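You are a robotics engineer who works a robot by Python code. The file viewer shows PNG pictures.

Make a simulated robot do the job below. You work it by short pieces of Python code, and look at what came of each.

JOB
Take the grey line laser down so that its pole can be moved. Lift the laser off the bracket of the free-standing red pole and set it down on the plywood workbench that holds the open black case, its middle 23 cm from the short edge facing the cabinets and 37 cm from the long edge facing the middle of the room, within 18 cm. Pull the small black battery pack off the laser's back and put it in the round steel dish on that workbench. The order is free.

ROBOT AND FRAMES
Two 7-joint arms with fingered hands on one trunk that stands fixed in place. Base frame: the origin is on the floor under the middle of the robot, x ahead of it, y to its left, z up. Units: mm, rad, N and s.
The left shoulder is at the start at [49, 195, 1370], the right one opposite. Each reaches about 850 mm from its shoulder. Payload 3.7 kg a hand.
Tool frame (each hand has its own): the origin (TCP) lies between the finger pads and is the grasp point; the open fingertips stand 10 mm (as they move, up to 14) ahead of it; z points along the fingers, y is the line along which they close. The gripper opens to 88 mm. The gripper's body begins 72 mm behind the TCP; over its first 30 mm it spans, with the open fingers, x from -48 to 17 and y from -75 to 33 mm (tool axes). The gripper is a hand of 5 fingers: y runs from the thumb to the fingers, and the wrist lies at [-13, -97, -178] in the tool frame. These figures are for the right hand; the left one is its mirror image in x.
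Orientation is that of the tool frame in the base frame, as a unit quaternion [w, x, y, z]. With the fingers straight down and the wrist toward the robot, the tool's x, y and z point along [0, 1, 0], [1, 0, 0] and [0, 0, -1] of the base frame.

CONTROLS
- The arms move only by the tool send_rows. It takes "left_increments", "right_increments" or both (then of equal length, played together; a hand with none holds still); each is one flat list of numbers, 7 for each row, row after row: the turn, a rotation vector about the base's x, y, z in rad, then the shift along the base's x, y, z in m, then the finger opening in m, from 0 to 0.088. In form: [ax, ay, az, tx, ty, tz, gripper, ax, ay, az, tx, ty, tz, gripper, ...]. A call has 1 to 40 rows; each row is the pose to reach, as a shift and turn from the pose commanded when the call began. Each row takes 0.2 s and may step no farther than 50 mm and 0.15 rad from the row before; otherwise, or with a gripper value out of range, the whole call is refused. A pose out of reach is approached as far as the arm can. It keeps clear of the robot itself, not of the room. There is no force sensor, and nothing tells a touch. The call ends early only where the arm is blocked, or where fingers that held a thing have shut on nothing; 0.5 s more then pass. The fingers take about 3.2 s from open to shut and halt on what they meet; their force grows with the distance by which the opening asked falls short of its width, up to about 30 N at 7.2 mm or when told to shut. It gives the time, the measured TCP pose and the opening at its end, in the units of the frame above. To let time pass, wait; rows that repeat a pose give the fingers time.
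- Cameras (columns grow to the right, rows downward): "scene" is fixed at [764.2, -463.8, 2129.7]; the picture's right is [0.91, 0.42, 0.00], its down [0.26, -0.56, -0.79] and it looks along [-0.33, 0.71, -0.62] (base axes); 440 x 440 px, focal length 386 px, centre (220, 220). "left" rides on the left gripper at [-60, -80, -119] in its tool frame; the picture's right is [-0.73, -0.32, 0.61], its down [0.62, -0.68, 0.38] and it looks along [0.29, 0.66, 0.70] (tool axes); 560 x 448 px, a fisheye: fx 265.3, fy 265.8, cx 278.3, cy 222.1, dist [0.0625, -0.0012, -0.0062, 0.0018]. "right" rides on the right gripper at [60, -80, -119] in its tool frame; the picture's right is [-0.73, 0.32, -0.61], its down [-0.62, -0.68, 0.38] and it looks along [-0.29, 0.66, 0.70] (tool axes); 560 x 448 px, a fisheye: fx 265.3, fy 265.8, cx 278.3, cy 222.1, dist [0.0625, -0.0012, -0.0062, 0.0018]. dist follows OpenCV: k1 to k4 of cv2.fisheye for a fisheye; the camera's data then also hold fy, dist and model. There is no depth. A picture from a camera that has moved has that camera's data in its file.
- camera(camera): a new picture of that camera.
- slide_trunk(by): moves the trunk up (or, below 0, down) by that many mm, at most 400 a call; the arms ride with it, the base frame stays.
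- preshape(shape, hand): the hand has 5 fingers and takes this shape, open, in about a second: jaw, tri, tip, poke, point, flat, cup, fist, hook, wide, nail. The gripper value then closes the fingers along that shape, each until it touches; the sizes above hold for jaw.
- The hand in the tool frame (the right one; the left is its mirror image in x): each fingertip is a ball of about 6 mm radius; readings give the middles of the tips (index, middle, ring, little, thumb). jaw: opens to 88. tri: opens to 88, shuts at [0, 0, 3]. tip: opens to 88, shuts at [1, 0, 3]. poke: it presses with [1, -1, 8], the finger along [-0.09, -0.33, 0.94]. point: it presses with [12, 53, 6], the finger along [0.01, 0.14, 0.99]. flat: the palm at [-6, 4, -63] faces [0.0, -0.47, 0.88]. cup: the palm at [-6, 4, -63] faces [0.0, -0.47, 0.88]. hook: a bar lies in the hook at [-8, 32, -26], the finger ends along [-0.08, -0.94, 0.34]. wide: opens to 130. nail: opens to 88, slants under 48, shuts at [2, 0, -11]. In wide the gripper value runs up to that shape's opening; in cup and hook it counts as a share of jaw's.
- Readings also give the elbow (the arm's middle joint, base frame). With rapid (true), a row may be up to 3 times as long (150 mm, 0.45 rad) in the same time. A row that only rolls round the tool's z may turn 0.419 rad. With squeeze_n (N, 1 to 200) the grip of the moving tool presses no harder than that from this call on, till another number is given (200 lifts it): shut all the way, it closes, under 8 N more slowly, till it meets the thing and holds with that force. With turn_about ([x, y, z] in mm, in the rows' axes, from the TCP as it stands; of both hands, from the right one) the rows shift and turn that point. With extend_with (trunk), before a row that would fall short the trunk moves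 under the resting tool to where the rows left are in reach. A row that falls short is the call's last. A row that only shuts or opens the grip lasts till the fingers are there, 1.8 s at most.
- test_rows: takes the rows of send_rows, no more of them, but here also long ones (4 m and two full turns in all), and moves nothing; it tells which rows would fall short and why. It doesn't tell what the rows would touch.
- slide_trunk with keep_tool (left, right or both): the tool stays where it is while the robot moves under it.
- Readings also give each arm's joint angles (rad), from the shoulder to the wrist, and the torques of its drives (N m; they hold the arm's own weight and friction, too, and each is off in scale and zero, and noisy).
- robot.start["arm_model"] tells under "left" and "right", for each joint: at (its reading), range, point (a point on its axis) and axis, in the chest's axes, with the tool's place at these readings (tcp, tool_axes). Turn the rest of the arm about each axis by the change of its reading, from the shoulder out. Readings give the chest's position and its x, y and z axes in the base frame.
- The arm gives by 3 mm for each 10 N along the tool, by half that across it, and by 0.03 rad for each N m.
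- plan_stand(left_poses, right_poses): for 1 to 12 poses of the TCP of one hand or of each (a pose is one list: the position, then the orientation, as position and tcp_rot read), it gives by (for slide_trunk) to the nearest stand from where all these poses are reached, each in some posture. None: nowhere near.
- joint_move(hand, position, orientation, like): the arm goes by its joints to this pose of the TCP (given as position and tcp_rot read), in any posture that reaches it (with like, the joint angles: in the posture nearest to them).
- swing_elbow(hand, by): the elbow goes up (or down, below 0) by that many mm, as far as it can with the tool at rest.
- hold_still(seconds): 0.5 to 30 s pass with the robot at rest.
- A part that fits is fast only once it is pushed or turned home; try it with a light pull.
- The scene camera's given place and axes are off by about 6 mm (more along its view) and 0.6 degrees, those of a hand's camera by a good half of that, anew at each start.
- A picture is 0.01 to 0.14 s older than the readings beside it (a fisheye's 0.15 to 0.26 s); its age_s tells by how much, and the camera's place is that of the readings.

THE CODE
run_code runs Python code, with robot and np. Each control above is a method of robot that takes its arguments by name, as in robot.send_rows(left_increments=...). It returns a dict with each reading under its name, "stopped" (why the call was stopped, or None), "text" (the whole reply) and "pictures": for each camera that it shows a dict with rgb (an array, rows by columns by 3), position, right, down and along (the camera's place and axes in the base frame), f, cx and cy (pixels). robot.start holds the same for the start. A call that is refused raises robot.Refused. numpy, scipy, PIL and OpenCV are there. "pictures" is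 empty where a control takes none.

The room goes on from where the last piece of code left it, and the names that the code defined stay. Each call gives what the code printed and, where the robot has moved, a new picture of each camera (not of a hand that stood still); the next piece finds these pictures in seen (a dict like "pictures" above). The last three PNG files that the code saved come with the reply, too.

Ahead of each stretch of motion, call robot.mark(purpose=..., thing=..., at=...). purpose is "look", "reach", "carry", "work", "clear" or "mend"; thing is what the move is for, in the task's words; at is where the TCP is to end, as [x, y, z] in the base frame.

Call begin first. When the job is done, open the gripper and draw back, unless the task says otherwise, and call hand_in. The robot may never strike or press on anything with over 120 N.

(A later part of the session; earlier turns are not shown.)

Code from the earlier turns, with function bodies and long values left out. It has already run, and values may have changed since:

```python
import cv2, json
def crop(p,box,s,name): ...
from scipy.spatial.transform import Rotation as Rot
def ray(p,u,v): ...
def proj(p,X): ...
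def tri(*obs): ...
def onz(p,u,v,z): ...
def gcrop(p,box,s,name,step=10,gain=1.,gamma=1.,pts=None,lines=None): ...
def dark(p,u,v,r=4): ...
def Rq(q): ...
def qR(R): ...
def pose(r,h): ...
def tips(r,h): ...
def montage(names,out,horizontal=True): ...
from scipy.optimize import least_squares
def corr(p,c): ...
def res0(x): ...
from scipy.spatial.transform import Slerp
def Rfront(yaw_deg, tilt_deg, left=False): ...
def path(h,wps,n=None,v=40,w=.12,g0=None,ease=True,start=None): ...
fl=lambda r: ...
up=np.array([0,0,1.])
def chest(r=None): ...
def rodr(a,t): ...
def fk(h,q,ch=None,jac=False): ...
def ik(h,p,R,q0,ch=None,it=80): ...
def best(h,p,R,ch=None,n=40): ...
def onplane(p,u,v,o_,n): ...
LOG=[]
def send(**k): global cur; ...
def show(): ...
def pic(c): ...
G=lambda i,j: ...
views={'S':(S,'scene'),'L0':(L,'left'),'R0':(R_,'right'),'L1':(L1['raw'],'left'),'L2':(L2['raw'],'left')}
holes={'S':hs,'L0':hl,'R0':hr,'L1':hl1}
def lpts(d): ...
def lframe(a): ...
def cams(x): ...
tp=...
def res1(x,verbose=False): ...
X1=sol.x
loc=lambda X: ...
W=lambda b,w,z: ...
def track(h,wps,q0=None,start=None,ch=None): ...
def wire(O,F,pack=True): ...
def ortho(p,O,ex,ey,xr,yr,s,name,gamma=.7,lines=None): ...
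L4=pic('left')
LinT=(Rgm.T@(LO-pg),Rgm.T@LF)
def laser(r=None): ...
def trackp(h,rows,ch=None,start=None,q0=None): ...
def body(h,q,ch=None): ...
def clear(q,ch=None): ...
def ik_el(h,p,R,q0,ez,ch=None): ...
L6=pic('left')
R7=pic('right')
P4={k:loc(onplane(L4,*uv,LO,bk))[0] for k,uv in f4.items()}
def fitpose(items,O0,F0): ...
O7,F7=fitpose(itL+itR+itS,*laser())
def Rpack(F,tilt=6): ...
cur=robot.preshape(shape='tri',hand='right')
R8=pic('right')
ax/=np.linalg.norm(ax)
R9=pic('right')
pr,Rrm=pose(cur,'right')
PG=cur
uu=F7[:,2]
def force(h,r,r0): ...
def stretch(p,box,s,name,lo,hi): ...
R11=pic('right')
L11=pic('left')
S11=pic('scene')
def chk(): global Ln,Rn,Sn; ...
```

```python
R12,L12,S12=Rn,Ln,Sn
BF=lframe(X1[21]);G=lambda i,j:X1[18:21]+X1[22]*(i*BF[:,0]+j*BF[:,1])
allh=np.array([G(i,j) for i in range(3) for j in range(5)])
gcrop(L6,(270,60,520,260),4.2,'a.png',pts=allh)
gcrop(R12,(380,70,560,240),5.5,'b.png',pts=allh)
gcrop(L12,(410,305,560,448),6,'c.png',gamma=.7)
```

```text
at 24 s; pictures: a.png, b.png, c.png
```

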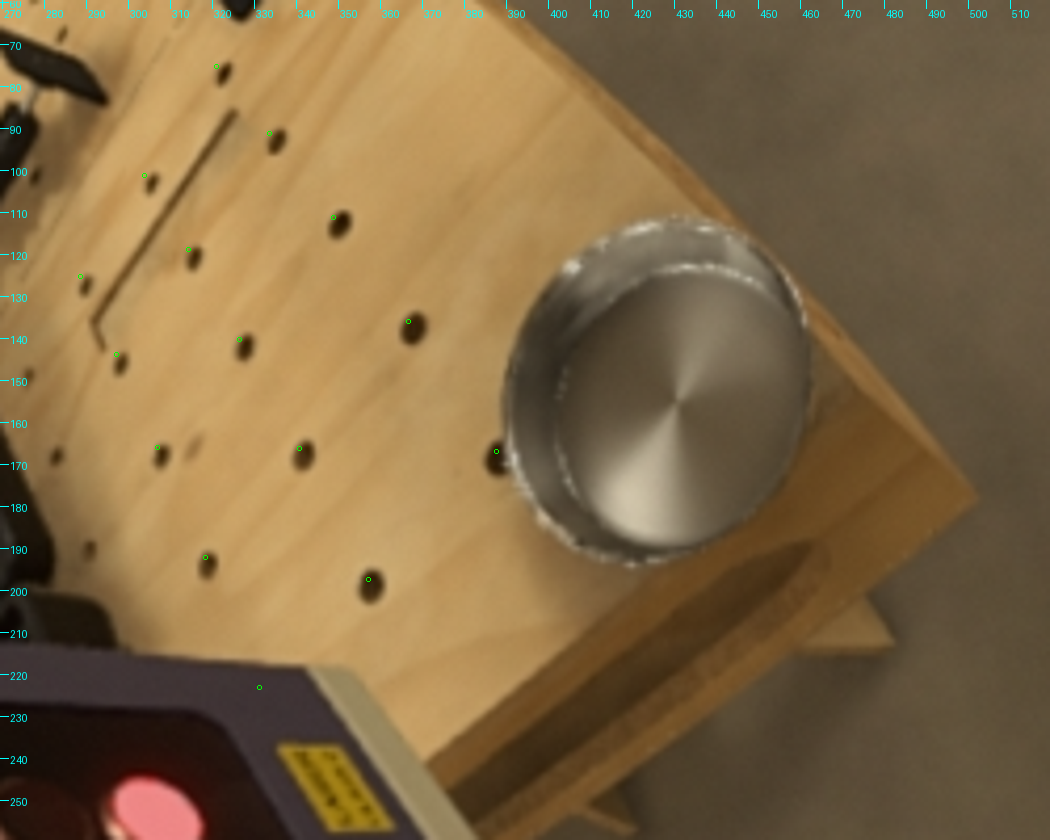

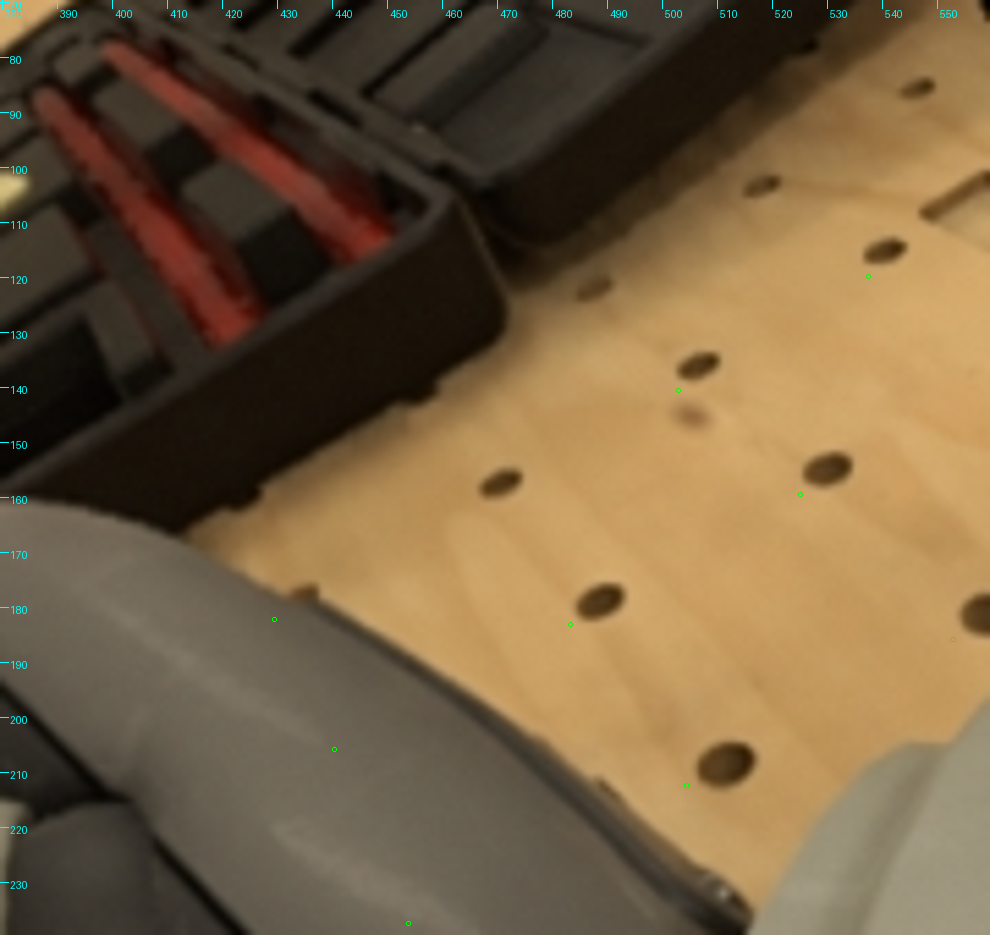

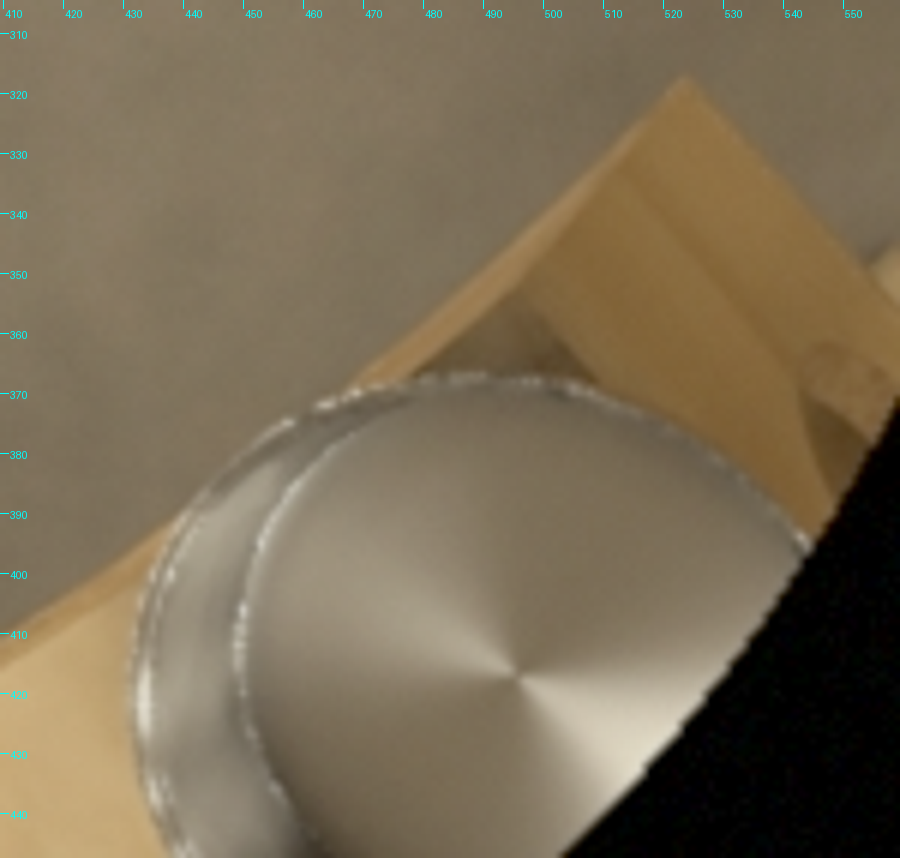

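```python
def autoh(p,keys,off,r):
    return {k:dark(p,*(proj(p,G(*k))[0]+off),r) for k in keys}
holes['L6']=autoh(L6,[(i,j) for i in range(3) for j in range(5) if (i,j) not in[(0,0),(2,0),(2,4),(2,3),(1,4)]],np.array([1,2]),5)
holes['R12']=autoh(R12,[(0,1),(1,1),(2,1),(1,2),(2,2),(2,3)],np.array([5,-4]),7)
views.update(L6=(L6['raw'],'left'),R12=(R12['raw'],'right'),L12=(L12['raw'],'left'),R7=(R7['raw'],'right'),R8=(R8['raw'],'right'),R9=(R9['raw'],'right'));vn=list(views)
free={'dish':dict(S=(227.7,378.5),L0=(419.3,218.7),R0=(14,235.5),L1=(531.5,178.3),L6=(430.7,154.7),L12=(495.8,417.3)),
 'la':dict(R7=(197,276.5),R8=(247.7,240.5),R9=(281,223),S=(167.6,341.8)),'lb':dict(R7=(220,295.5),R8=(279,270.5),R9=(313,257),S=(169.2,348.5)),'lc':dict(R7=(176.3,313.8),R8=(220.3,292),R9=(254,281),S=(152,346))}
N0=39+6*len(vn)
tp.append((tips(LOG[[i for i,r in enumerate(LOG) if r is R8['state']][0]],'right'),[(147.7,357),(176,348.3)]))
def res2(x,v=False):
    out=[res1(x[:N0],v)];C=cams(x)
    for i,(k,o) in enumerate(free.items()):
        for n,uv in o.items():
            r=proj(C[n],x[N0+3*i:N0+3*i+3])[0]-uv;out.append(r/.6)
            if v:print(k,n,r)
    return np.concatenate(out)
x2=np.r_[X1,np.zeros(N0-len(X1)),513,123,972,O7+F7@[86,-21,89],O7+F7@[86,-21,56],O7+F7@[86,21,89]]
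sol=least_squares(res2,x2,x_scale='jac',loss='soft_l1',f_scale=2);X2=sol.x;res2(X2,True);sd=np.sqrt(np.diag(np.linalg.inv(sol.jac.T@sol.jac)))
print(sol.cost,'\n',X2[:18].reshape(3,6),'\nbench',X2[18:23],sd[18:23],'\nlaser',X2[26:30],X2[30:39],'\ndish',X2[N0:N0+3],sd[N0:N0+3],'\n',X2[39:N0].reshape(-1,6))
C=cams(X2)
```

```text
S holes 0.7041679791319098
L0 holes 0.5138140451063578
R0 holes 0.7515316506074043
L1 holes 0.757694421170072
L6 holes 0.41882791635930516
R12 holes 0.9211885055682956
S laser 0.9618442655528554
L0 laser 0.4963033505944736
L1 laser 1.5408131003104018
L2 laser 0.7542876424414544
dish S [0.383 0.018]
dish L0 [-0.211 -0.154]
dish R0 [-0.363  0.406]
dish L1 [-0.346 -0.277]
dish L6 [0.145 0.377]
dish L12 [-0.385 -0.069]
la R7 [0.352 0.279]
la R8 [ 0.185 -0.103]
la R9 [-0.512 -0.07 ]
la S [0.155 0.51 ]
lb R7 [-0.019 -0.026]
lb R8 [ 0.102 -0.48 ]
lb R9 [-0.025  0.391]
lb S [-0.296 -0.088]
lc R7 [ 0.066 -0.154]
lc R8 [-0.19   0.287]
lc R9 [ 0.049 -0.119]
lc S [0.434 0.253]
97.96418678916694 
 [[ 0.92  -0.535 -7.268 -0.009  0.002  0.009]
 [ 5.352  2.583  0.094 -0.001  0.005  0.001]
 [-1.475 -0.013  6.115 -0.     0.     0.005]] 
bench [619.919 159.38  952.859   0.842 102.93 ] [1.31  1.034 2.073 0.002 0.338] 
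laser [ 392.294  444.244 1479.214    2.353] [ 60.494  87.358 104.69   11.562  17.243  57.756  21.081  22.062  24.894] 
dish [518.572 126.387 965.296] [1.285 0.951 2.451] 
 [[ 0.013 -0.008 -0.085 -0.001  0.     0.   ]
 [-0.197  0.407 -0.069 -0.    -0.001 -0.002]
 [ 0.296 -0.152 -0.316  0.001  0.002 -0.002]
 [ 0.581  0.168  0.348 -0.002  0.004  0.004]
 [ 0.149 -0.45  -0.527 -0.     0.001  0.   ]
 [-0.062 -0.037  0.009  0.002 -0.001 -0.002]
 [-0.097  0.131  0.475 -0.001 -0.002  0.003]
 [-0.207  0.038  0.218  0.    -0.001  0.001]
 [ 0.411  0.11   0.135 -0.     0.001 -0.   ]
 [ 0.114 -0.324 -0.044  0.001  0.    -0.   ]
 [-1.014  0.227 -0.003 -0.001 -0.001  0.   ]]
at 24 s; pictures: none, as the robot has not moved
```

```python
kn={n:dark(C[n],*uv,r) for n,uv,r in[('L0',(358.5,169.3),2),('R0',(107.5,135),4),('L1',(465.7,90.8),3),('L6',(315.7,166),4),('R12',(505.5,145.3),4)]};print(kn)
free['knot']=kn
_res1=res1
def res1b(x,v=False):
    r=_res1(x,v);r[18]*=.1;return r
res1=res1b
sol=least_squares(res2,np.r_[X2,880,180,955],x_scale='jac',loss='soft_l1',f_scale=2);X3=sol.x;sd=np.sqrt(np.diag(np.linalg.inv(sol.jac.T@sol.jac)))
print(sol.cost,'\n',X3[:18].reshape(3,6),'\nbench',X3[18:23],sd[18:23],'\nlaser',X3[26:30],X3[30:39],'\ndish',X3[N0:N0+3],sd[N0:N0+3],'knot',X3[-3:])
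C=cams(X3);CAL={'scene':X3[:6],'left':X3[6:12],'right':X3[12:18]};zb=X3[20];dish=X3[N0:N0+3]
BF=lframe(X3[21]);G=lambda i,j:X3[18:21]+X3[22]*(i*BF[:,0]+j*BF[:,1])
for n,uv in[('L0',(423,29.5)),('L0',(433.5,100)),('L0',(438,190)),('S',(231,440)),('L0',(325,232.5)),('L0',(400,232.5)),('S',(300,335.7)),('L0',(188,125))]:print(n,uv,(onz(C[n],*uv,zb)-X3[18:21])@BF)
rim={'L6':[(389,157),(405,121),(430,110.5),(452,118),(462,140),(458,165),(440,187),(420,194),(398,183)],'L12':[(431,420),(440,391),(460,373),(488,366),(520,374),(544,394)],'S':[(203.7,376),(227,352.3),(251.7,374),(228,396.8)]}
def rr_(x):return np.array([np.linalg.norm(onz(C[n],*uv,x[2])[:2]-x[:2])-x[3] for n in rim for uv in rim[n]])
s_=least_squares(rr_,[515,125,1000,70]);print('rim',s_.x,np.abs(s_.fun).max())
fl_={'L6':[(402.7,157),(432,122.5),(404,168),(418,127.5)],'L12':[(449.5,412),(454,392),(465,379),(455,436)],'S':[(208.7,373),(227,360.5),(247.5,378)]}
s2=least_squares(lambda x:np.array([np.linalg.norm(onz(C[n],*uv,x[2])[:2]-x[:2])-x[3] for n in fl_ for uv in fl_[n]]),[515,125,965,65]);print('floor',s2.x,np.abs(s2.fun).max())
```

```text
{'L0': (np.float64(358.4199475065617), np.float64(169.69160104986878)), 'R0': (np.float64(107.54305555555557), np.float64(134.8638888888889)), 'L1': (np.float64(465.9143206854345), np.float64(91.20073439412485)), 'L6': (np.float64(315.5934532733633), np.float64(166.37256371814095)), 'R12': (np.float64(505.1570422535211), np.float64(145.22077464788734))}
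94.79497355787906 
 [[ 0.154 -1.925 -8.983 -0.011  0.003  0.008]
 [ 5.356  2.664  0.046 -0.     0.005  0.001]
 [-0.904  0.254  5.902 -0.     0.001  0.005]] 
bench [620.949 159.263 950.955   0.842 103.335] [1.366 1.039 2.178 0.002 0.364] 
laser [ 392.431  444.474 1478.929    2.353] [ 60.579  87.451 104.798  11.597  17.337  57.896  21.12   22.162  24.926] 
dish [519.35  126.129 963.652] [1.316 0.96  2.525] knot [879.406 169.76  950.221]
L0 (423, 29.5) [-155.008 1128.364    0.   ]
L0 (433.5, 100) [-154.957  514.697    0.   ]
L0 (438, 190) [-154.79    61.238    0.   ]
S (231, 440) [-159.717  112.53    -0.   ]
L0 (325, 232.5) [ 287.088 -103.213    0.   ]
L0 (400, 232.5) [ -24.233 -100.307    0.   ]
S (300, 335.7) [ 212.555 -101.896   -0.   ]
L0 (188, 125) [2245.104 1124.568    0.   ]
rim [518.826 126.289 994.046  75.204] 2.240912550616599
floor [518.432 125.439 965.741  62.765] 1.4002972038381927
at 24 s; pictures: none, as the robot has not moved
```

```python
corner=X3[18:21]+BF@[-155,-101,0];target=corner+BF@[230,370,0];print('corner',corner,'target',target)
dish=np.array([518.8,126,964.5])
p_r,R_r=pose(cur,'right');p_l,R_l=pose(cur,'left')
bt=R_r.T@ax;print('pack back axis in tool',bt)
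def Rdish(alpha):
    R=Rfront(alpha+90,90);v=R@bt;a=np.cross(v,up);return Rot.from_rotvec(a/np.linalg.norm(a)*np.arccos(v@up)).as_matrix()@R
def armgap(ql,qr):
    A,ra=body('left',ql);B,rb=body('right',qr);p,R,_=fk('left',ql);A=np.r_[A,[p+R@(LinT[0]+LinT[1]@[40,0,50])]];ra=np.r_[ra,65];B=np.r_[B,[fk('right',qr)[0]]];rb=np.r_[rb,38]
    return (np.linalg.norm(A[:,None]-B[None],axis=2)-ra[:,None]-rb[None]).min()
for alpha in(40,):
    Rd=Rdish(alpha);sl=Slerp([0,1],Rot.from_matrix([R_r,Rd]))
    wr=[(p_r+65*ax,R_r,0),(np.array([480,-25,1170.]),sl(.4).as_matrix(),0),(np.array([516,105,1075.]),sl(.92).as_matrix(),0),(dish+65*up,Rd,0),(dish+28*up,Rd,0)]
    rr=path('right',wr,n=22)
    WL=np.array([690,105,1385.])
    wl=[(p_l-15*ax+10*up,R_l,0),(np.array([400,105,1345.]),Rfront(-35,65),0),(np.array([560,115,1385.]),Rfront(-5,65),0),(WL,Rfront(20,65),0)]
    rl=path('left',wl,n=20);rl=np.r_[np.zeros((2,7)),rl]
    tL=trackp('left',rl);tR=trackp('right',rr)
    for a,b,r1,r2 in zip(tL,tR,rl,rr):print((p_l+r1[3:6]*1e3).round(),(p_r+r2[3:6]*1e3).round(),'gap',int(armgap(a[0],b[0])),'pole',int(clear(a[0])),a[2][3].round(),b[2][3].round(),round(a[1]),round(b[1]))
    print(tL[-1][0],tR[-1][0])
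    print(robot.test_rows(left_increments=fl(rl),right_increments=fl(rr))['text'])
for ps in(0,20,40):print(ps,robot.plan_stand(left_poses=[[850,45,1027]+qR(Rfront(ps,65))])['text'],robot.plan_stand(left_poses=[[790,60,1027]+qR(Rfront(ps,65))])['text'])
```

```text
corner [442.381 110.895 950.955] target [871.568  36.072 950.955]
pack back axis in tool [-0.097  0.017 -0.995]
[ 328.   59. 1225.] [ 377.   -6. 1257.] gap -21 pole 46 [ 260.  408. 1223.] [ 223. -447. 1236.] 0 0
[ 328.   59. 1225.] [ 395.  -30. 1257.] gap 0 pole 46 [ 260.  408. 1223.] [ 217. -452. 1238.] 0 0
[ 321.   66. 1230.] [ 412.  -43. 1256.] gap 24 pole 41 [ 255.  415. 1227.] [ 221. -450. 1239.] 0 0
[ 320.   75. 1244.] [ 426.  -42. 1251.] gap 34 pole 35 [ 253.  422. 1235.] [ 232. -447. 1248.] 0 0
[ 328.   84. 1266.] [ 438.  -41. 1240.] gap 38 pole 31 [ 257.  425. 1248.] [ 242. -442. 1254.] 0 0
[ 343.   92. 1290.] [ 450.  -38. 1226.] gap 44 pole 28 [ 265.  425. 1262.] [ 250. -437. 1259.] 0 0
[ 362.   98. 1313.] [ 460.  -35. 1210.] gap 57 pole 29 [ 275.  421. 1276.] [ 258. -432. 1262.] 0 0
[ 382.  102. 1333.] [ 468.  -32. 1193.] gap 73 pole 32 [ 284.  416. 1288.] [ 266. -427. 1266.] 0 0
[ 401.  105. 1346.] [ 476.  -28. 1178.] gap 88 pole 35 [ 292.  412. 1297.] [ 273. -422. 1270.] 0 0
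[ 422.  108. 1355.] [ 482.  -23. 1166.] gap 101 pole 39 [ 297.  409. 1305.] [ 280. -417. 1275.] 0 0
[ 444.  110. 1363.] [ 488.  -15. 1156.] gap 103 pole 43 [ 302.  404. 1313.] [ 289. -410. 1282.] 0 0
[ 469.  112. 1371.] [ 493.   -3. 1146.] gap 97 pole 50 [ 309.  398. 1320.] [ 300. -399. 1289.] 0 0
[ 494.  113. 1377.] [ 498.   12. 1138.] gap 92 pole 53 [ 316.  391. 1328.] [ 313. -386. 1295.] 0 0
[ 520.  114. 1382.] [ 502.   29. 1129.] gap 90 pole 56 [ 322.  383. 1335.] [ 326. -369. 1301.] 0 0
[ 545.  115. 1385.] [ 506.   47. 1120.] gap 90 pole 56 [ 329.  374. 1342.] [ 338. -349. 1304.] 0 0
[ 569.  115. 1385.] [ 509.   66. 1109.] gap 90 pole 57 [ 335.  365. 1347.] [ 349. -326. 1306.] 0 0
[ 592.  114. 1385.] [ 512.   83. 1097.] gap 99 pole 60 [ 341.  356. 1353.] [ 358. -302. 1304.] 0 0
[ 616.  113. 1385.] [ 515.   99. 1082.] gap 114 pole 64 [ 347.  344. 1359.] [ 365. -277. 1301.] 0 0
[ 639.  111. 1385.] [ 517.  114. 1061.] gap 138 pole 71 [ 353.  331. 1366.] [ 369. -251. 1293.] 0 0
[ 662.  109. 1385.] [ 519.  126. 1030.] gap 174 pole 80 [ 359.  317. 1374.] [ 368. -227. 1279.] 0 0
[ 681.  106. 1385.] [ 519.  126. 1005.] gap 202 pole 90 [ 364.  303. 1382.] [ 364. -222. 1265.] 0 0
[ 690.  105. 1385.] [519. 126. 992.] gap 209 pole 96 [ 367.  296. 1386.] [ 362. -220. 1258.] 0 0
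[ 1.556  0.376 -0.863  1.092  1.271 -1.419 -0.758] [ 1.242  0.162 -1.768  1.493  0.644 -0.918  0.957]
every row is in reach
left fingertips at the last pose, as now bent (base frame): [[700.0, 70.0, 1380.0], [711.0, 74.0, 1387.0], [722.0, 78.0, 1395.0], [729.0, 78.0, 1411.0], [679.0, 134.0, 1381.0]]
right fingertips at the last pose, as now bent (base frame): [[537.0, 150.0, 989.0], [548.0, 138.0, 991.0], [526.0, 111.0, 1049.0], [531.0, 102.0, 1054.0], [498.0, 106.0, 989.0]]
0 by: -300.0 by: -300.0
20 by: -300.0 by: -300.0
40 by: -300.0 by: -300.0
at 24 s; pictures: scene
```

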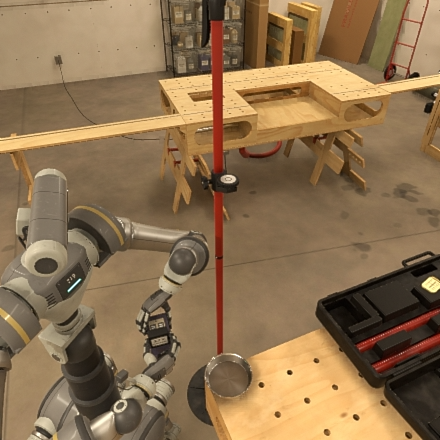

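```python
wr=[(p_r+85*ax,R_r,0),(np.array([485,-50,1165.]),sl(.35).as_matrix(),0),(np.array([516,105,1075.]),sl(.92).as_matrix(),0),(dish+65*up,Rd,0),(dish+28*up,Rd,0)]
rr=path('right',wr,n=22)
WL=np.array([690,85,1385.])
wl=[(np.array([342,62,1290.]),Rfront(-46,65),0),(np.array([430,55,1360.]),Rfront(-30,65),0),(np.array([570,68,1385.]),Rfront(-3,65),0),(WL,Rfront(20,65),0)]
rl=path('left',wl,n=19);rl=np.r_[np.zeros((3,7)),rl]
tL=trackp('left',rl);tR=trackp('right',rr)
gaps=[int(armgap(a[0],b[0])) for a,b in zip(tL,tR)];cl=[int(clear(a[0])) for a in tL];print(gaps,cl)
tt=robot.test_rows(left_increments=fl(rl),right_increments=fl(rr))['text'];print(tt)
if min(gaps[2:])>15 and min(cl)>=36 and 'short' not in tt:
    robot.mark(purpose='carry',thing='black battery pack',at=fl(dish+13*up))
    send(left=rl,right=rr)
    R13=pic('right');S13=pic('scene');L13=pic('left');print(cur['chest position'])
    def circ(c,r):
        a=np.linspace(0,2*np.pi,25);P=c+r*np.c_[np.cos(a),np.sin(a),0*a];return list(zip(P[:-1],P[1:]))
    gcrop(R13,(130,130,420,420),3.5,'a.png',gamma=.7,lines=circ(dish,63)+circ(dish+29.5*up,75))
    gcrop(S13,(170,320,280,420),8,'b.png',gamma=.7)
```

```text
[-21, 3, 29, 35, 35, 42, 56, 71, 86, 91, 78, 68, 65, 68, 64, 65, 75, 97, 128, 169, 196, 202] [46, 46, 46, 45, 45, 48, 51, 58, 68, 76, 79, 75, 72, 71, 71, 72, 75, 79, 85, 92, 100, 105]
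every row is in reach
left fingertips at the last pose, as now bent (base frame): [[700.0, 50.0, 1380.0], [711.0, 54.0, 1387.0], [722.0, 58.0, 1395.0], [729.0, 58.0, 1411.0], [679.0, 114.0, 1381.0]]
right fingertips at the last pose, as now bent (base frame): [[537.0, 150.0, 989.0], [548.0, 138.0, 991.0], [526.0, 111.0, 1049.0], [531.0, 102.0, 1054.0], [498.0, 106.0, 989.0]]
t 28.8 stopped None
left [690.3, 84.5, 1386.3] [-0.036, 0.962, 0.168, 0.211] g 60.5 q [1.56, 0.337, -0.866, 1.086, 1.251, -1.419, -0.733] tau [22.08, 0.2, 6.9, 3.0, 0.04, 1.11, 0.0] el [372.8, 284.1, 1384.1]
right [519.9, 125.8, 990.9] [0.047, 0.423, 0.905, -0.014] g 37.3 q [1.119, 0.178, -1.606, 1.494, 0.59, -0.995, 0.826] tau [17.98, -1.32, 8.59, 2.83, -0.31, 0.2, 0.13] el [346.3, -226.2, 1223.7]
[28.9, 0.5, 1369.5]
at 29 s; pictures: scene, right, left, a.png, b.png
```

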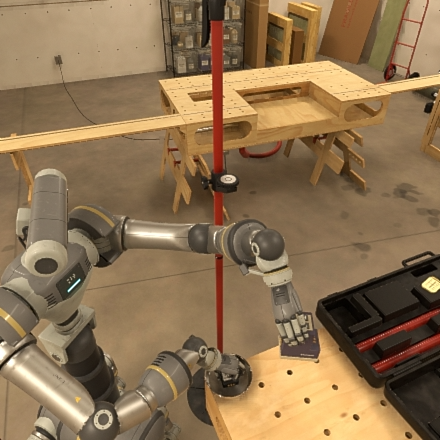

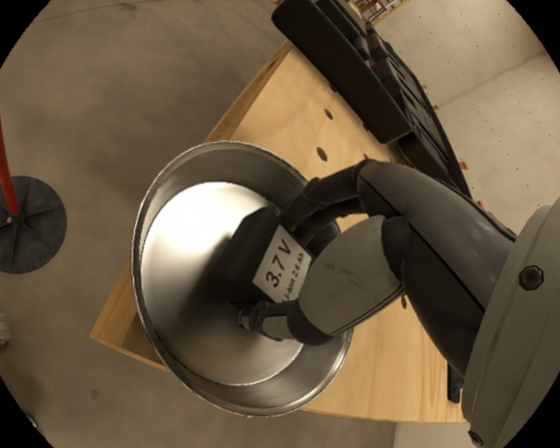

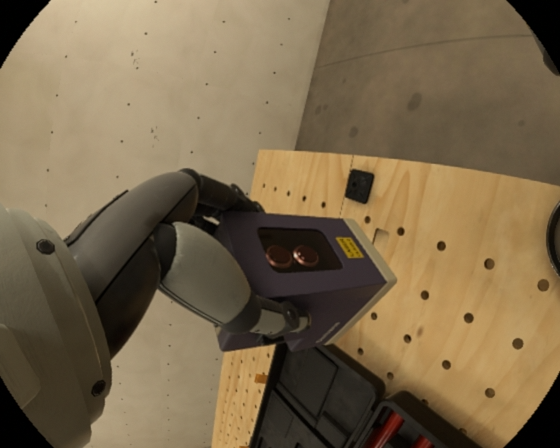

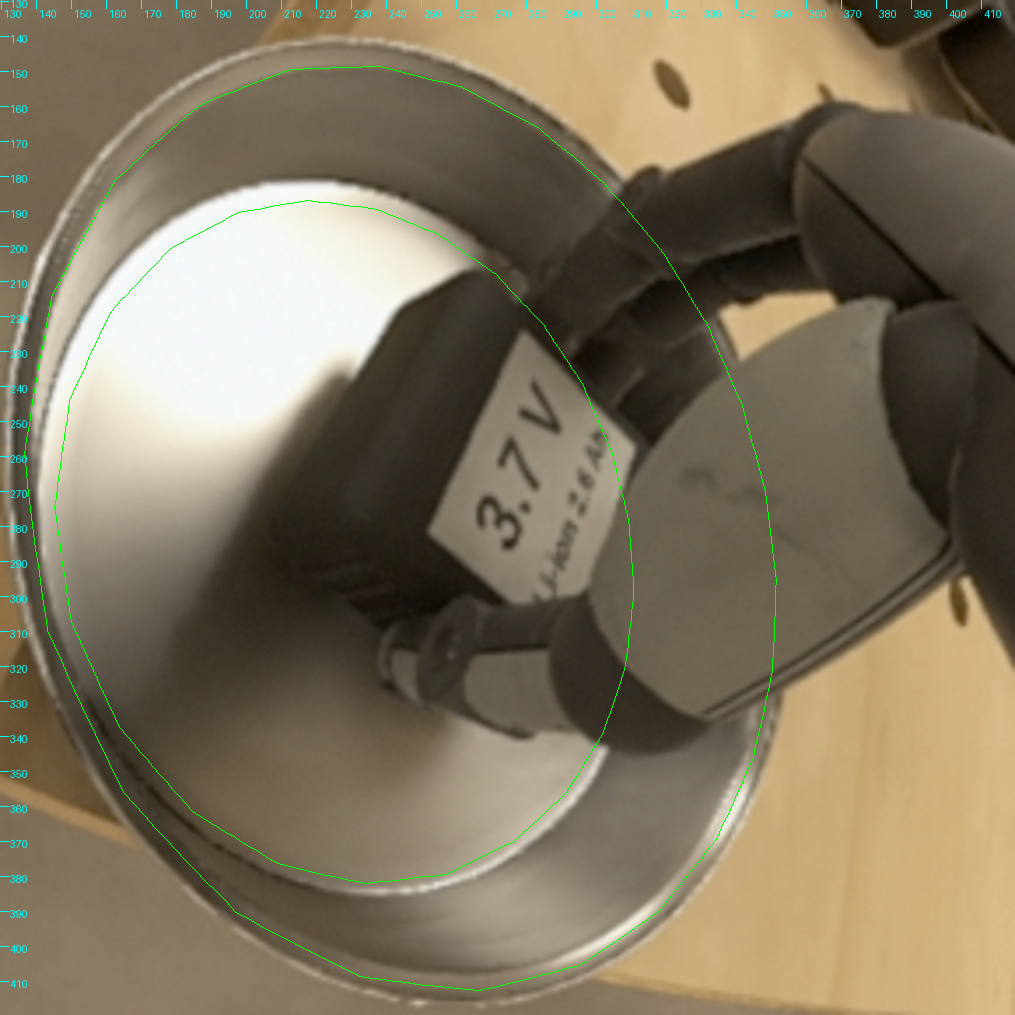

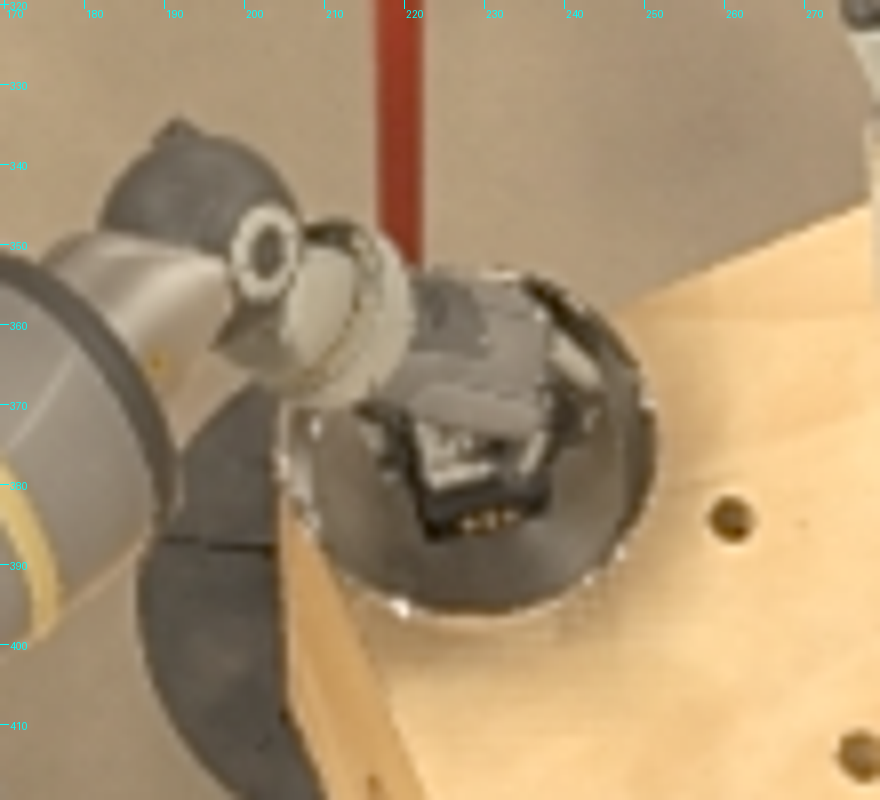

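```python
fp=[(217,181),(178,190),(150,222),(140.5,270),(237,385),(200,377),(275,374),(302,343),(255,191)]
s2=least_squares(lambda x:np.array([np.linalg.norm(onz(R13,*uv,x[2])[:2]-x[:2])-63.3 for uv in fp]),[515,125,965]);print('floor',s2.x,np.abs(s2.fun).max())
lab=X3[N0+3:N0+12].reshape(3,3);p9,R9m=pose(PG,'right');labt=(lab-p9)@R9m;p_r,R_r=pose(cur,'right');print('label in tool',labt,'\nlabel z',(p_r+labt@R_r.T)[:,2])
D0=cur
robot.mark(purpose='carry',thing='black battery pack',at=fl(p_r-10*up))
send(right=[np.r_[0,0,0,0,0,-d/1000,0] for d in(4,7.5,10)])
print(force('right',cur,D0));R14=pic('right')
gcrop(R14,(130,130,420,420),3.5,'a.png',gamma=.55)
```

```text
floor [514.439 127.53  970.459] 0.8742141090672604
label in tool [[ 13.472  21.175 -10.256]
 [-17.991  20.924  -5.908]
 [ 14.127 -19.81  -11.62 ]] 
label z [1000.106  998.824 1000.81 ]
t 29.7 stopped None
left [688.3, 85.4, 1386.7] [-0.036, 0.962, 0.167, 0.212] g 60.5 q [1.56, 0.337, -0.866, 1.087, 1.251, -1.419, -0.733] tau [22.06, 0.23, 6.71, 3.13, 0.01, 1.05, 0.04] el [371.0, 284.9, 1384.7]
right [519.8, 125.1, 985.0] [0.048, 0.422, 0.905, -0.013] g 37.0 q [1.105, 0.175, -1.607, 1.477, 0.574, -0.981, 0.826] tau [15.47, -1.72, 6.53, 1.61, -0.04, 0.27, 0.12] el [348.4, -224.5, 1220.5]
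[-2.164 -3.044  7.675]
at 30 s; pictures: scene, right, a.png
```

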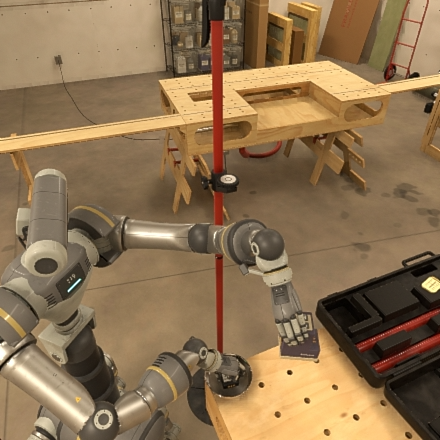

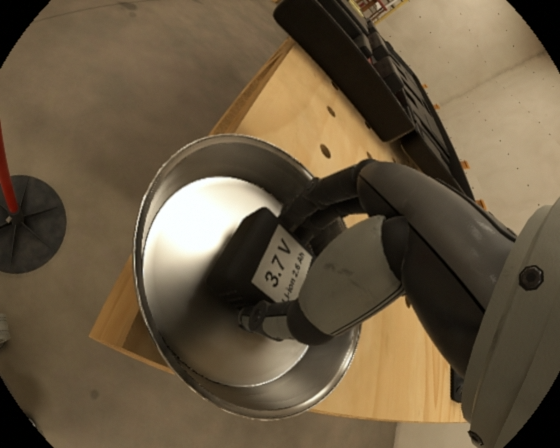

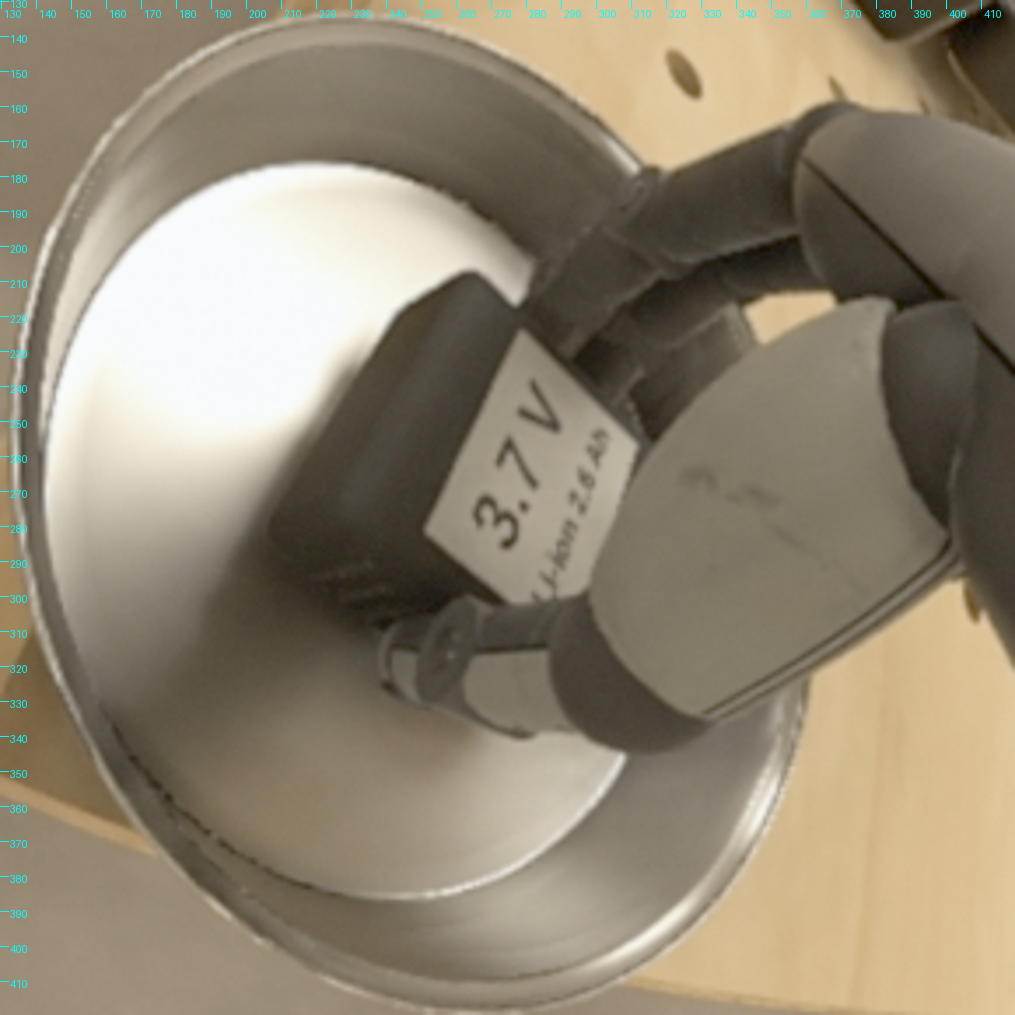

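```python
p_r,R_r=pose(cur,'right');park=np.array([570,-320,1130.])
ret=path('right',[(p_r+70*up,R_r,68),(np.array([530,20,1100.]),Rfront(120,88),68),(park,Rfront(90,90),68)],g0=68)
rows=np.r_[[np.r_[0,0,0,0,0,0,.068]],ret]
tt=robot.test_rows(right_increments=fl(rows))['text'];print(len(rows),tt)
print([int(armgap(np.array(cur['left_joint angles']),b[0])) for b in trackp('right',rows)])
if 'short' not in tt:
    robot.mark(purpose='clear',thing='black battery pack',at=fl(park))
    send(right=rows)
    S15=pic('scene');R15=pic('right');L15=pic('left')
    gcrop(S15,(170,320,280,420),8,'b.png',gamma=.7)
```

```text
16 every row is in reach
right fingertips at the last pose, as now bent (base frame): [[599.0, -312.0, 1125.0], [598.0, -327.0, 1125.0], [567.0, -341.0, 1183.0], [565.0, -351.0, 1187.0], [540.0, -319.0, 1125.0]]
[207, 194, 173, 158, 163, 157, 162, 173, 189, 209, 233, 260, 287, 307, 326, 335]
t 34.5 stopped None
left [690.7, 85.9, 1385.8] [-0.036, 0.962, 0.167, 0.212] g 60.3 q [1.562, 0.337, -0.864, 1.084, 1.251, -1.419, -0.733] tau [21.85, -0.12, 6.84, 3.04, -0.01, 1.06, 0.0] el [368.8, 282.3, 1385.9]
right [568.6, -319.8, 1127.2] [-0.004, 0.707, 0.707, 0.001] g 65.9 q [1.269, 1.154, -1.379, 1.78, 1.019, -1.007, 0.75] tau [14.27, 2.02, 9.8, -0.16, -0.17, 0.21, 0.07] el [205.2, -485.3, 1327.0]
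at 35 s; pictures: scene, right, b.png
```

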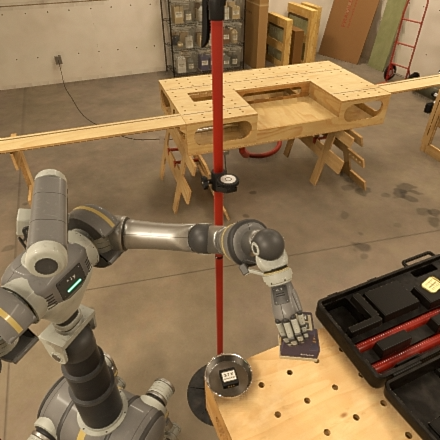

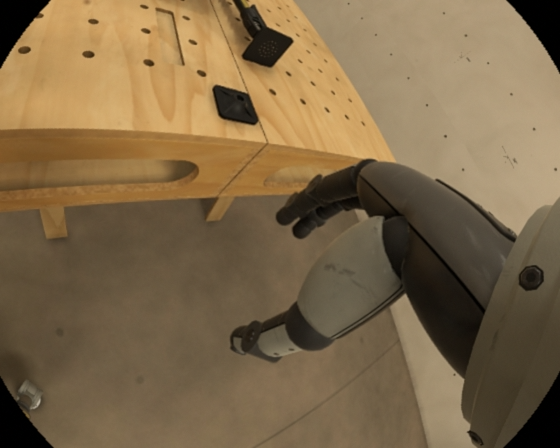

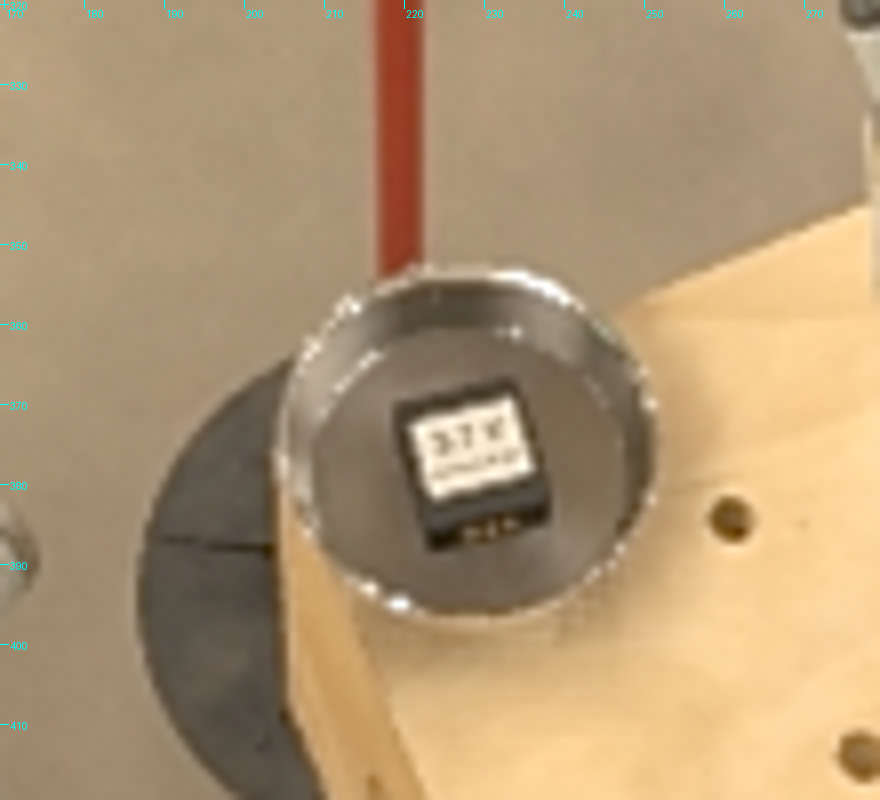

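```python
robot.mark(purpose='carry',thing='grey line laser',at=[835,35,1033])
cur=robot.slide_trunk(by=-200);LOG.append(cur);show();print(cur['chest position'],cur['chest axes'],cur['trunk travel left (down, up)'])
```

```text
t 37.6 stopped None
left [688.8, 84.9, 1187.2] [-0.034, 0.962, 0.169, 0.213] g 58.6 q [1.705, 0.393, -0.585, 1.623, 1.119, -1.714, -0.475] tau [19.2, 0.44, 6.15, 1.9, -0.34, 1.15, -0.03] el [468.3, 305.6, 1120.1]
right [569.0, -320.8, 928.4] [-0.003, 0.708, 0.707, 0.001] g 65.9 q [0.92, 1.337, -0.649, 2.166, 0.922, -1.15, 0.812] tau [8.97, 7.74, 8.49, 0.71, -0.21, 0.28, 0.08] el [222.9, -515.6, 1097.0]
[133.9, 0.4, 1169.1] [[0.9387, -0.0001, -0.3449], [0.0, 1.0, -0.0001], [0.3449, 0.0001, 0.9387]] [-185.0, 231.0]
at 38 s; pictures: scene, right, left
```

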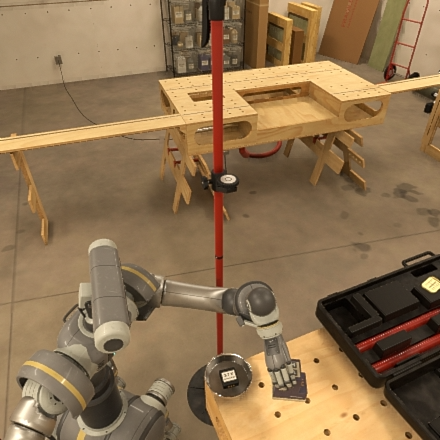

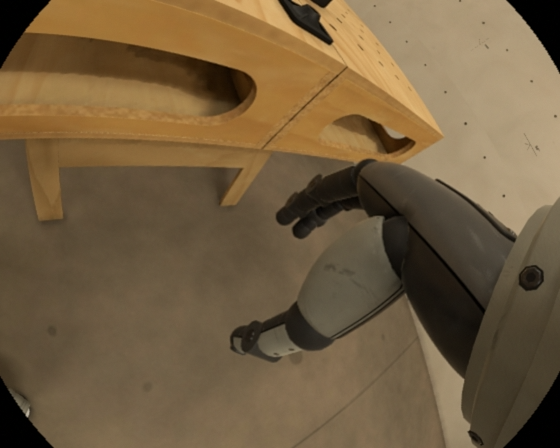

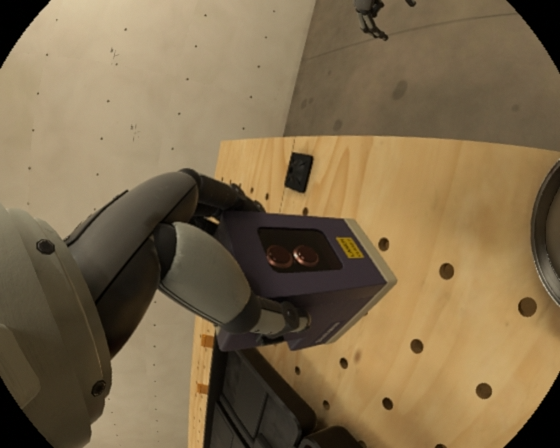

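```python
L16=pic('left');S16=pic('scene');R16=pic('right')
gcrop(L16,(205,205,410,370),5,'a.png',gamma=.5)
g0=cv2.cvtColor(L4['rgb'],cv2.COLOR_RGB2GRAY)
gcrop(L16,(330,130,560,448),3.2,'b.png',pts=np.array([G(i,j) for i in range(3) for j in range(5)]),lines=circ(target,53))
for uv in[(346,66),(200,20)]:print('bench edge z',onplane(R16,*uv,corner,BF[:,0]))
```

```text
bench edge z [ 894.138 -292.39   955.192]
bench edge z [ 734.249 -149.656  931.387]
at 38 s; pictures: a.png, b.png
```

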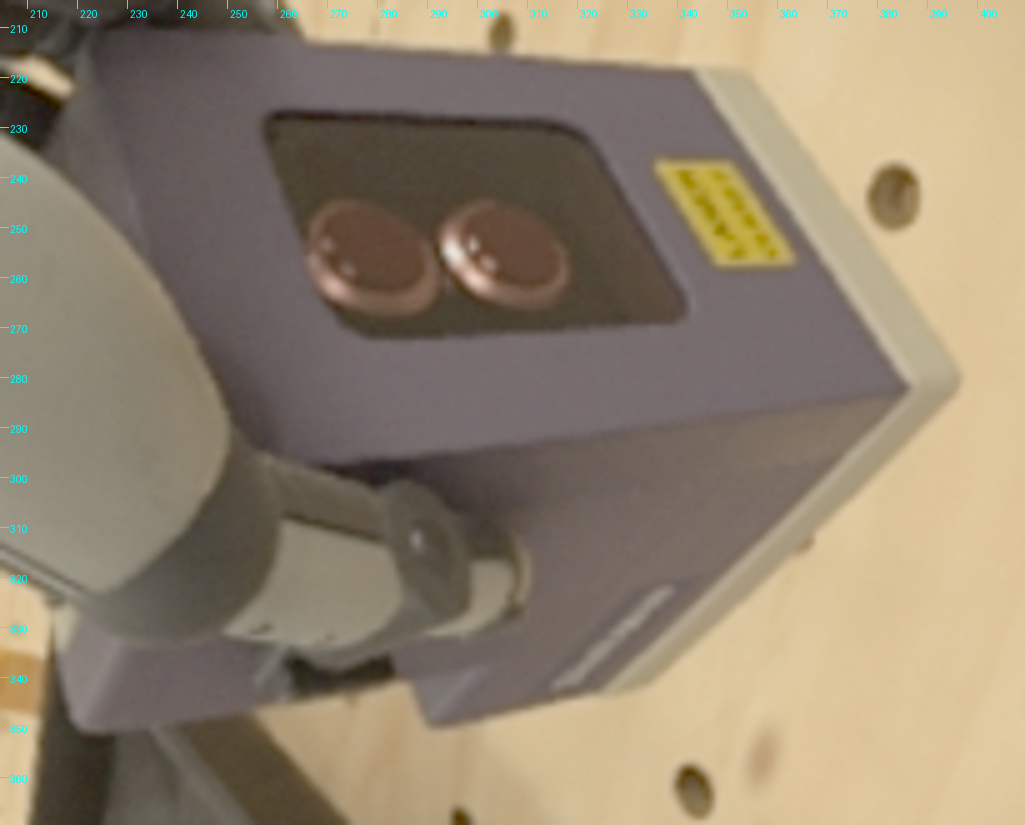

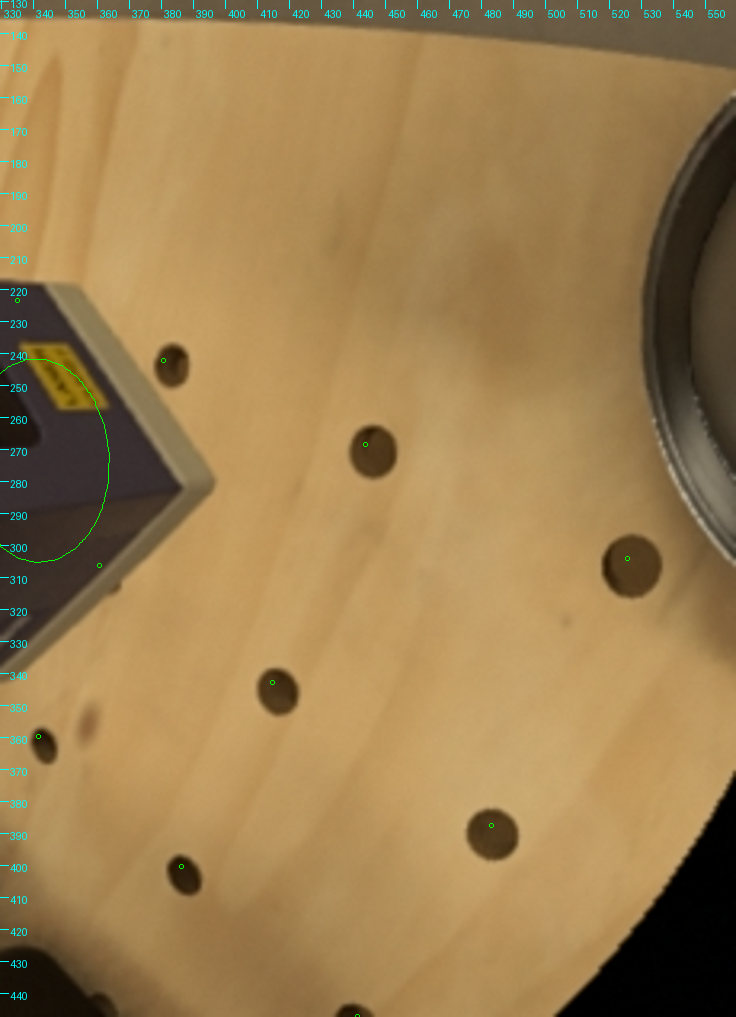

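```python
f16=dict(l1=(335.3,236.3),l2=(351.3,236.8),l3=(363.7,257.3),l4=(348.3,258),w1=(257.3,227.6),FLb=(387,282),FRb=(343,218.7),t1=(339,322.2),t2=(315.5,342),n=(290.7,350.2))
L16o=corr(L16['raw'],X1[6:12])
O16,F16=fitpose([(L16o,P4[k],uv,1) for k,uv in f16.items()],*laser())
p_l,R_l=pose(cur,'left');LinT2=(R_l.T@(O16-p_l),R_l.T@F16);print(F16,-LinT2[1].T@LinT2[0])
mid=corner+BF@[222,352,0];mid[2]=956
for ps in(10,20,30):
    Fp=lframe(np.radians(ps));Rp=Fp@LinT2[1].T;pp=mid-Fp@[43.6,0,0]-Rp@LinT2[0]
    wl=[(pp+np.array([-25,8,75.]),Rp,0),(pp+30*up,Rp,0),(pp+14*up,Rp,0)]
    rl=path('left',wl,v=35);t=trackp('left',rl)
    print(ps,pp,len(rl),[a[2][3].round().tolist() for a in t],t[-1][0],t[-1][1])
    print(robot.test_rows(left_increments=fl(path('left',wl+[(pp-8*up,Rp,0)])))['text'])
```

```text
fit [-2.467 -3.76   1.119 -0.012  0.047  0.013] 1.5150168388247494
[[ 0.942  0.333  0.05 ]
 [ 0.333 -0.943  0.016]
 [-0.052 -0.001  0.999]] [13.773  0.502 75.498]
10 [ 823.526   36.417 1031.498] 7 [[467.0, 301.0, 1119.0], [471.0, 288.0, 1117.0], [474.0, 273.0, 1114.0], [477.0, 259.0, 1110.0], [479.0, 244.0, 1107.0], [478.0, 237.0, 1098.0], [476.0, 238.0, 1088.0]] [ 1.629  0.186 -0.687  1.014  1.059 -1.279 -1.027] 0.20803632006537434
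every row is in reach
left fingertips at the last pose, as now bent (base frame): [[828.0, 0.0, 1016.0], [841.0, 1.0, 1023.0], [850.0, 3.0, 1032.0], [857.0, 2.0, 1049.0], [820.0, 68.0, 1019.0]]
20 [ 824.957   31.418 1031.498] 7 [[467.0, 300.0, 1119.0], [471.0, 286.0, 1118.0], [475.0, 270.0, 1115.0], [477.0, 256.0, 1110.0], [479.0, 241.0, 1104.0], [478.0, 234.0, 1095.0], [475.0, 236.0, 1085.0]] [ 1.621  0.181 -0.73   1.077  0.923 -1.252 -0.788] 0.22796658221472385
every row is in reach
left fingertips at the last pose, as now bent (base frame): [[836.0, -4.0, 1016.0], [848.0, -1.0, 1023.0], [857.0, 3.0, 1032.0], [863.0, 3.0, 1049.0], [816.0, 61.0, 1019.0]]
30 [ 827.233   26.743 1031.498] 7 [[467.0, 299.0, 1120.0], [472.0, 283.0, 1120.0], [476.0, 265.0, 1117.0], [479.0, 249.0, 1112.0], [480.0, 234.0, 1106.0], [479.0, 227.0, 1096.0], [476.0, 228.0, 1086.0]] [ 1.629  0.163 -0.778  1.1    0.786 -1.251 -0.56 ] 0.2490033043179617
every row is in reach
left fingertips at the last pose, as now bent (base frame): [[844.0, -7.0, 1016.0], [855.0, -1.0, 1023.0], [864.0, 4.0, 1032.0], [870.0, 5.0, 1049.0], [813.0, 55.0, 1019.0]]
at 38 s; pictures: scene
```

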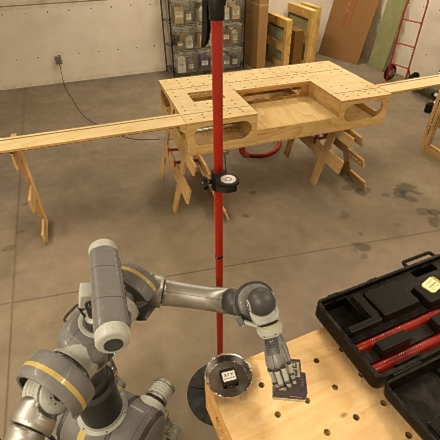

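```python
Fp=lframe(np.radians(20));Rp=Fp@LinT2[1].T;pp=mid-Fp@[43.6,0,0]-Rp@LinT2[0]
robot.mark(purpose='carry',thing='grey line laser',at=fl(pp))
cur=robot.swing_elbow(hand='left',by=65);LOG.append(cur);show()
wl=[(pp+np.array([-25,8,75.]),Rp,0),(pp+30*up,Rp,0),(pp+13*up,Rp,0)]
rl=path('left',wl,n=9);t=trackp('left',rl);print(t[-1][2][3])
tt=robot.test_rows(left_increments=fl(rl))['text'];print(tt)
if 'short' not in tt and t[-1][2][3][2]>1105:
    send(left=rl)
    L17=pic('left');S17=pic('scene');R17=pic('right')
    gcrop(L17,(200,130,560,448),3,'a.png',pts=np.array([G(i,j) for i in range(3) for j in range(5)]))
```

```text
t 38.8 stopped None
left [690.5, 84.9, 1185.2] [-0.036, 0.962, 0.169, 0.213] g 58.5 q [1.92, 0.586, -0.97, 1.625, 1.374, -1.435, -0.382] tau [18.69, -0.66, 8.55, 0.46, -0.38, 0.94, -0.01] el [445.9, 360.2, 1179.5]
right [569.6, -320.7, 927.7] [-0.003, 0.708, 0.707, 0.001] g 65.9 q [0.92, 1.34, -0.651, 2.168, 0.918, -1.147, 0.813] tau [9.49, 7.16, 8.77, 1.0, -0.18, 0.2, 0.02] el [222.9, -515.6, 1097.0]
[ 478.047  267.494 1125.313]
every row is in reach
left fingertips at the last pose, as now bent (base frame): [[834.0, -4.0, 1039.0], [846.0, -1.0, 1047.0], [856.0, 3.0, 1055.0], [862.0, 3.0, 1072.0], [815.0, 61.0, 1042.0]]
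t 41.1 stopped None
left [824.0, 31.2, 1045.7] [-0.038, 0.955, 0.173, 0.237] g 58.5 q [1.766, 0.297, -1.096, 1.082, 1.199, -1.073, -0.679] tau [22.4, -0.04, 7.5, 2.96, -0.12, 1.18, 0.05] el [476.4, 262.7, 1128.5]
right [569.6, -320.8, 927.6] [-0.003, 0.708, 0.707, 0.001] g 65.9 q [0.916, 1.337, -0.653, 2.166, 0.916, -1.145, 0.813] tau [9.42, 6.46, 8.71, 0.45, -0.23, 0.19, -0.02] el [222.9, -515.6, 1097.0]
at 41 s; pictures: scene, left, a.png
```

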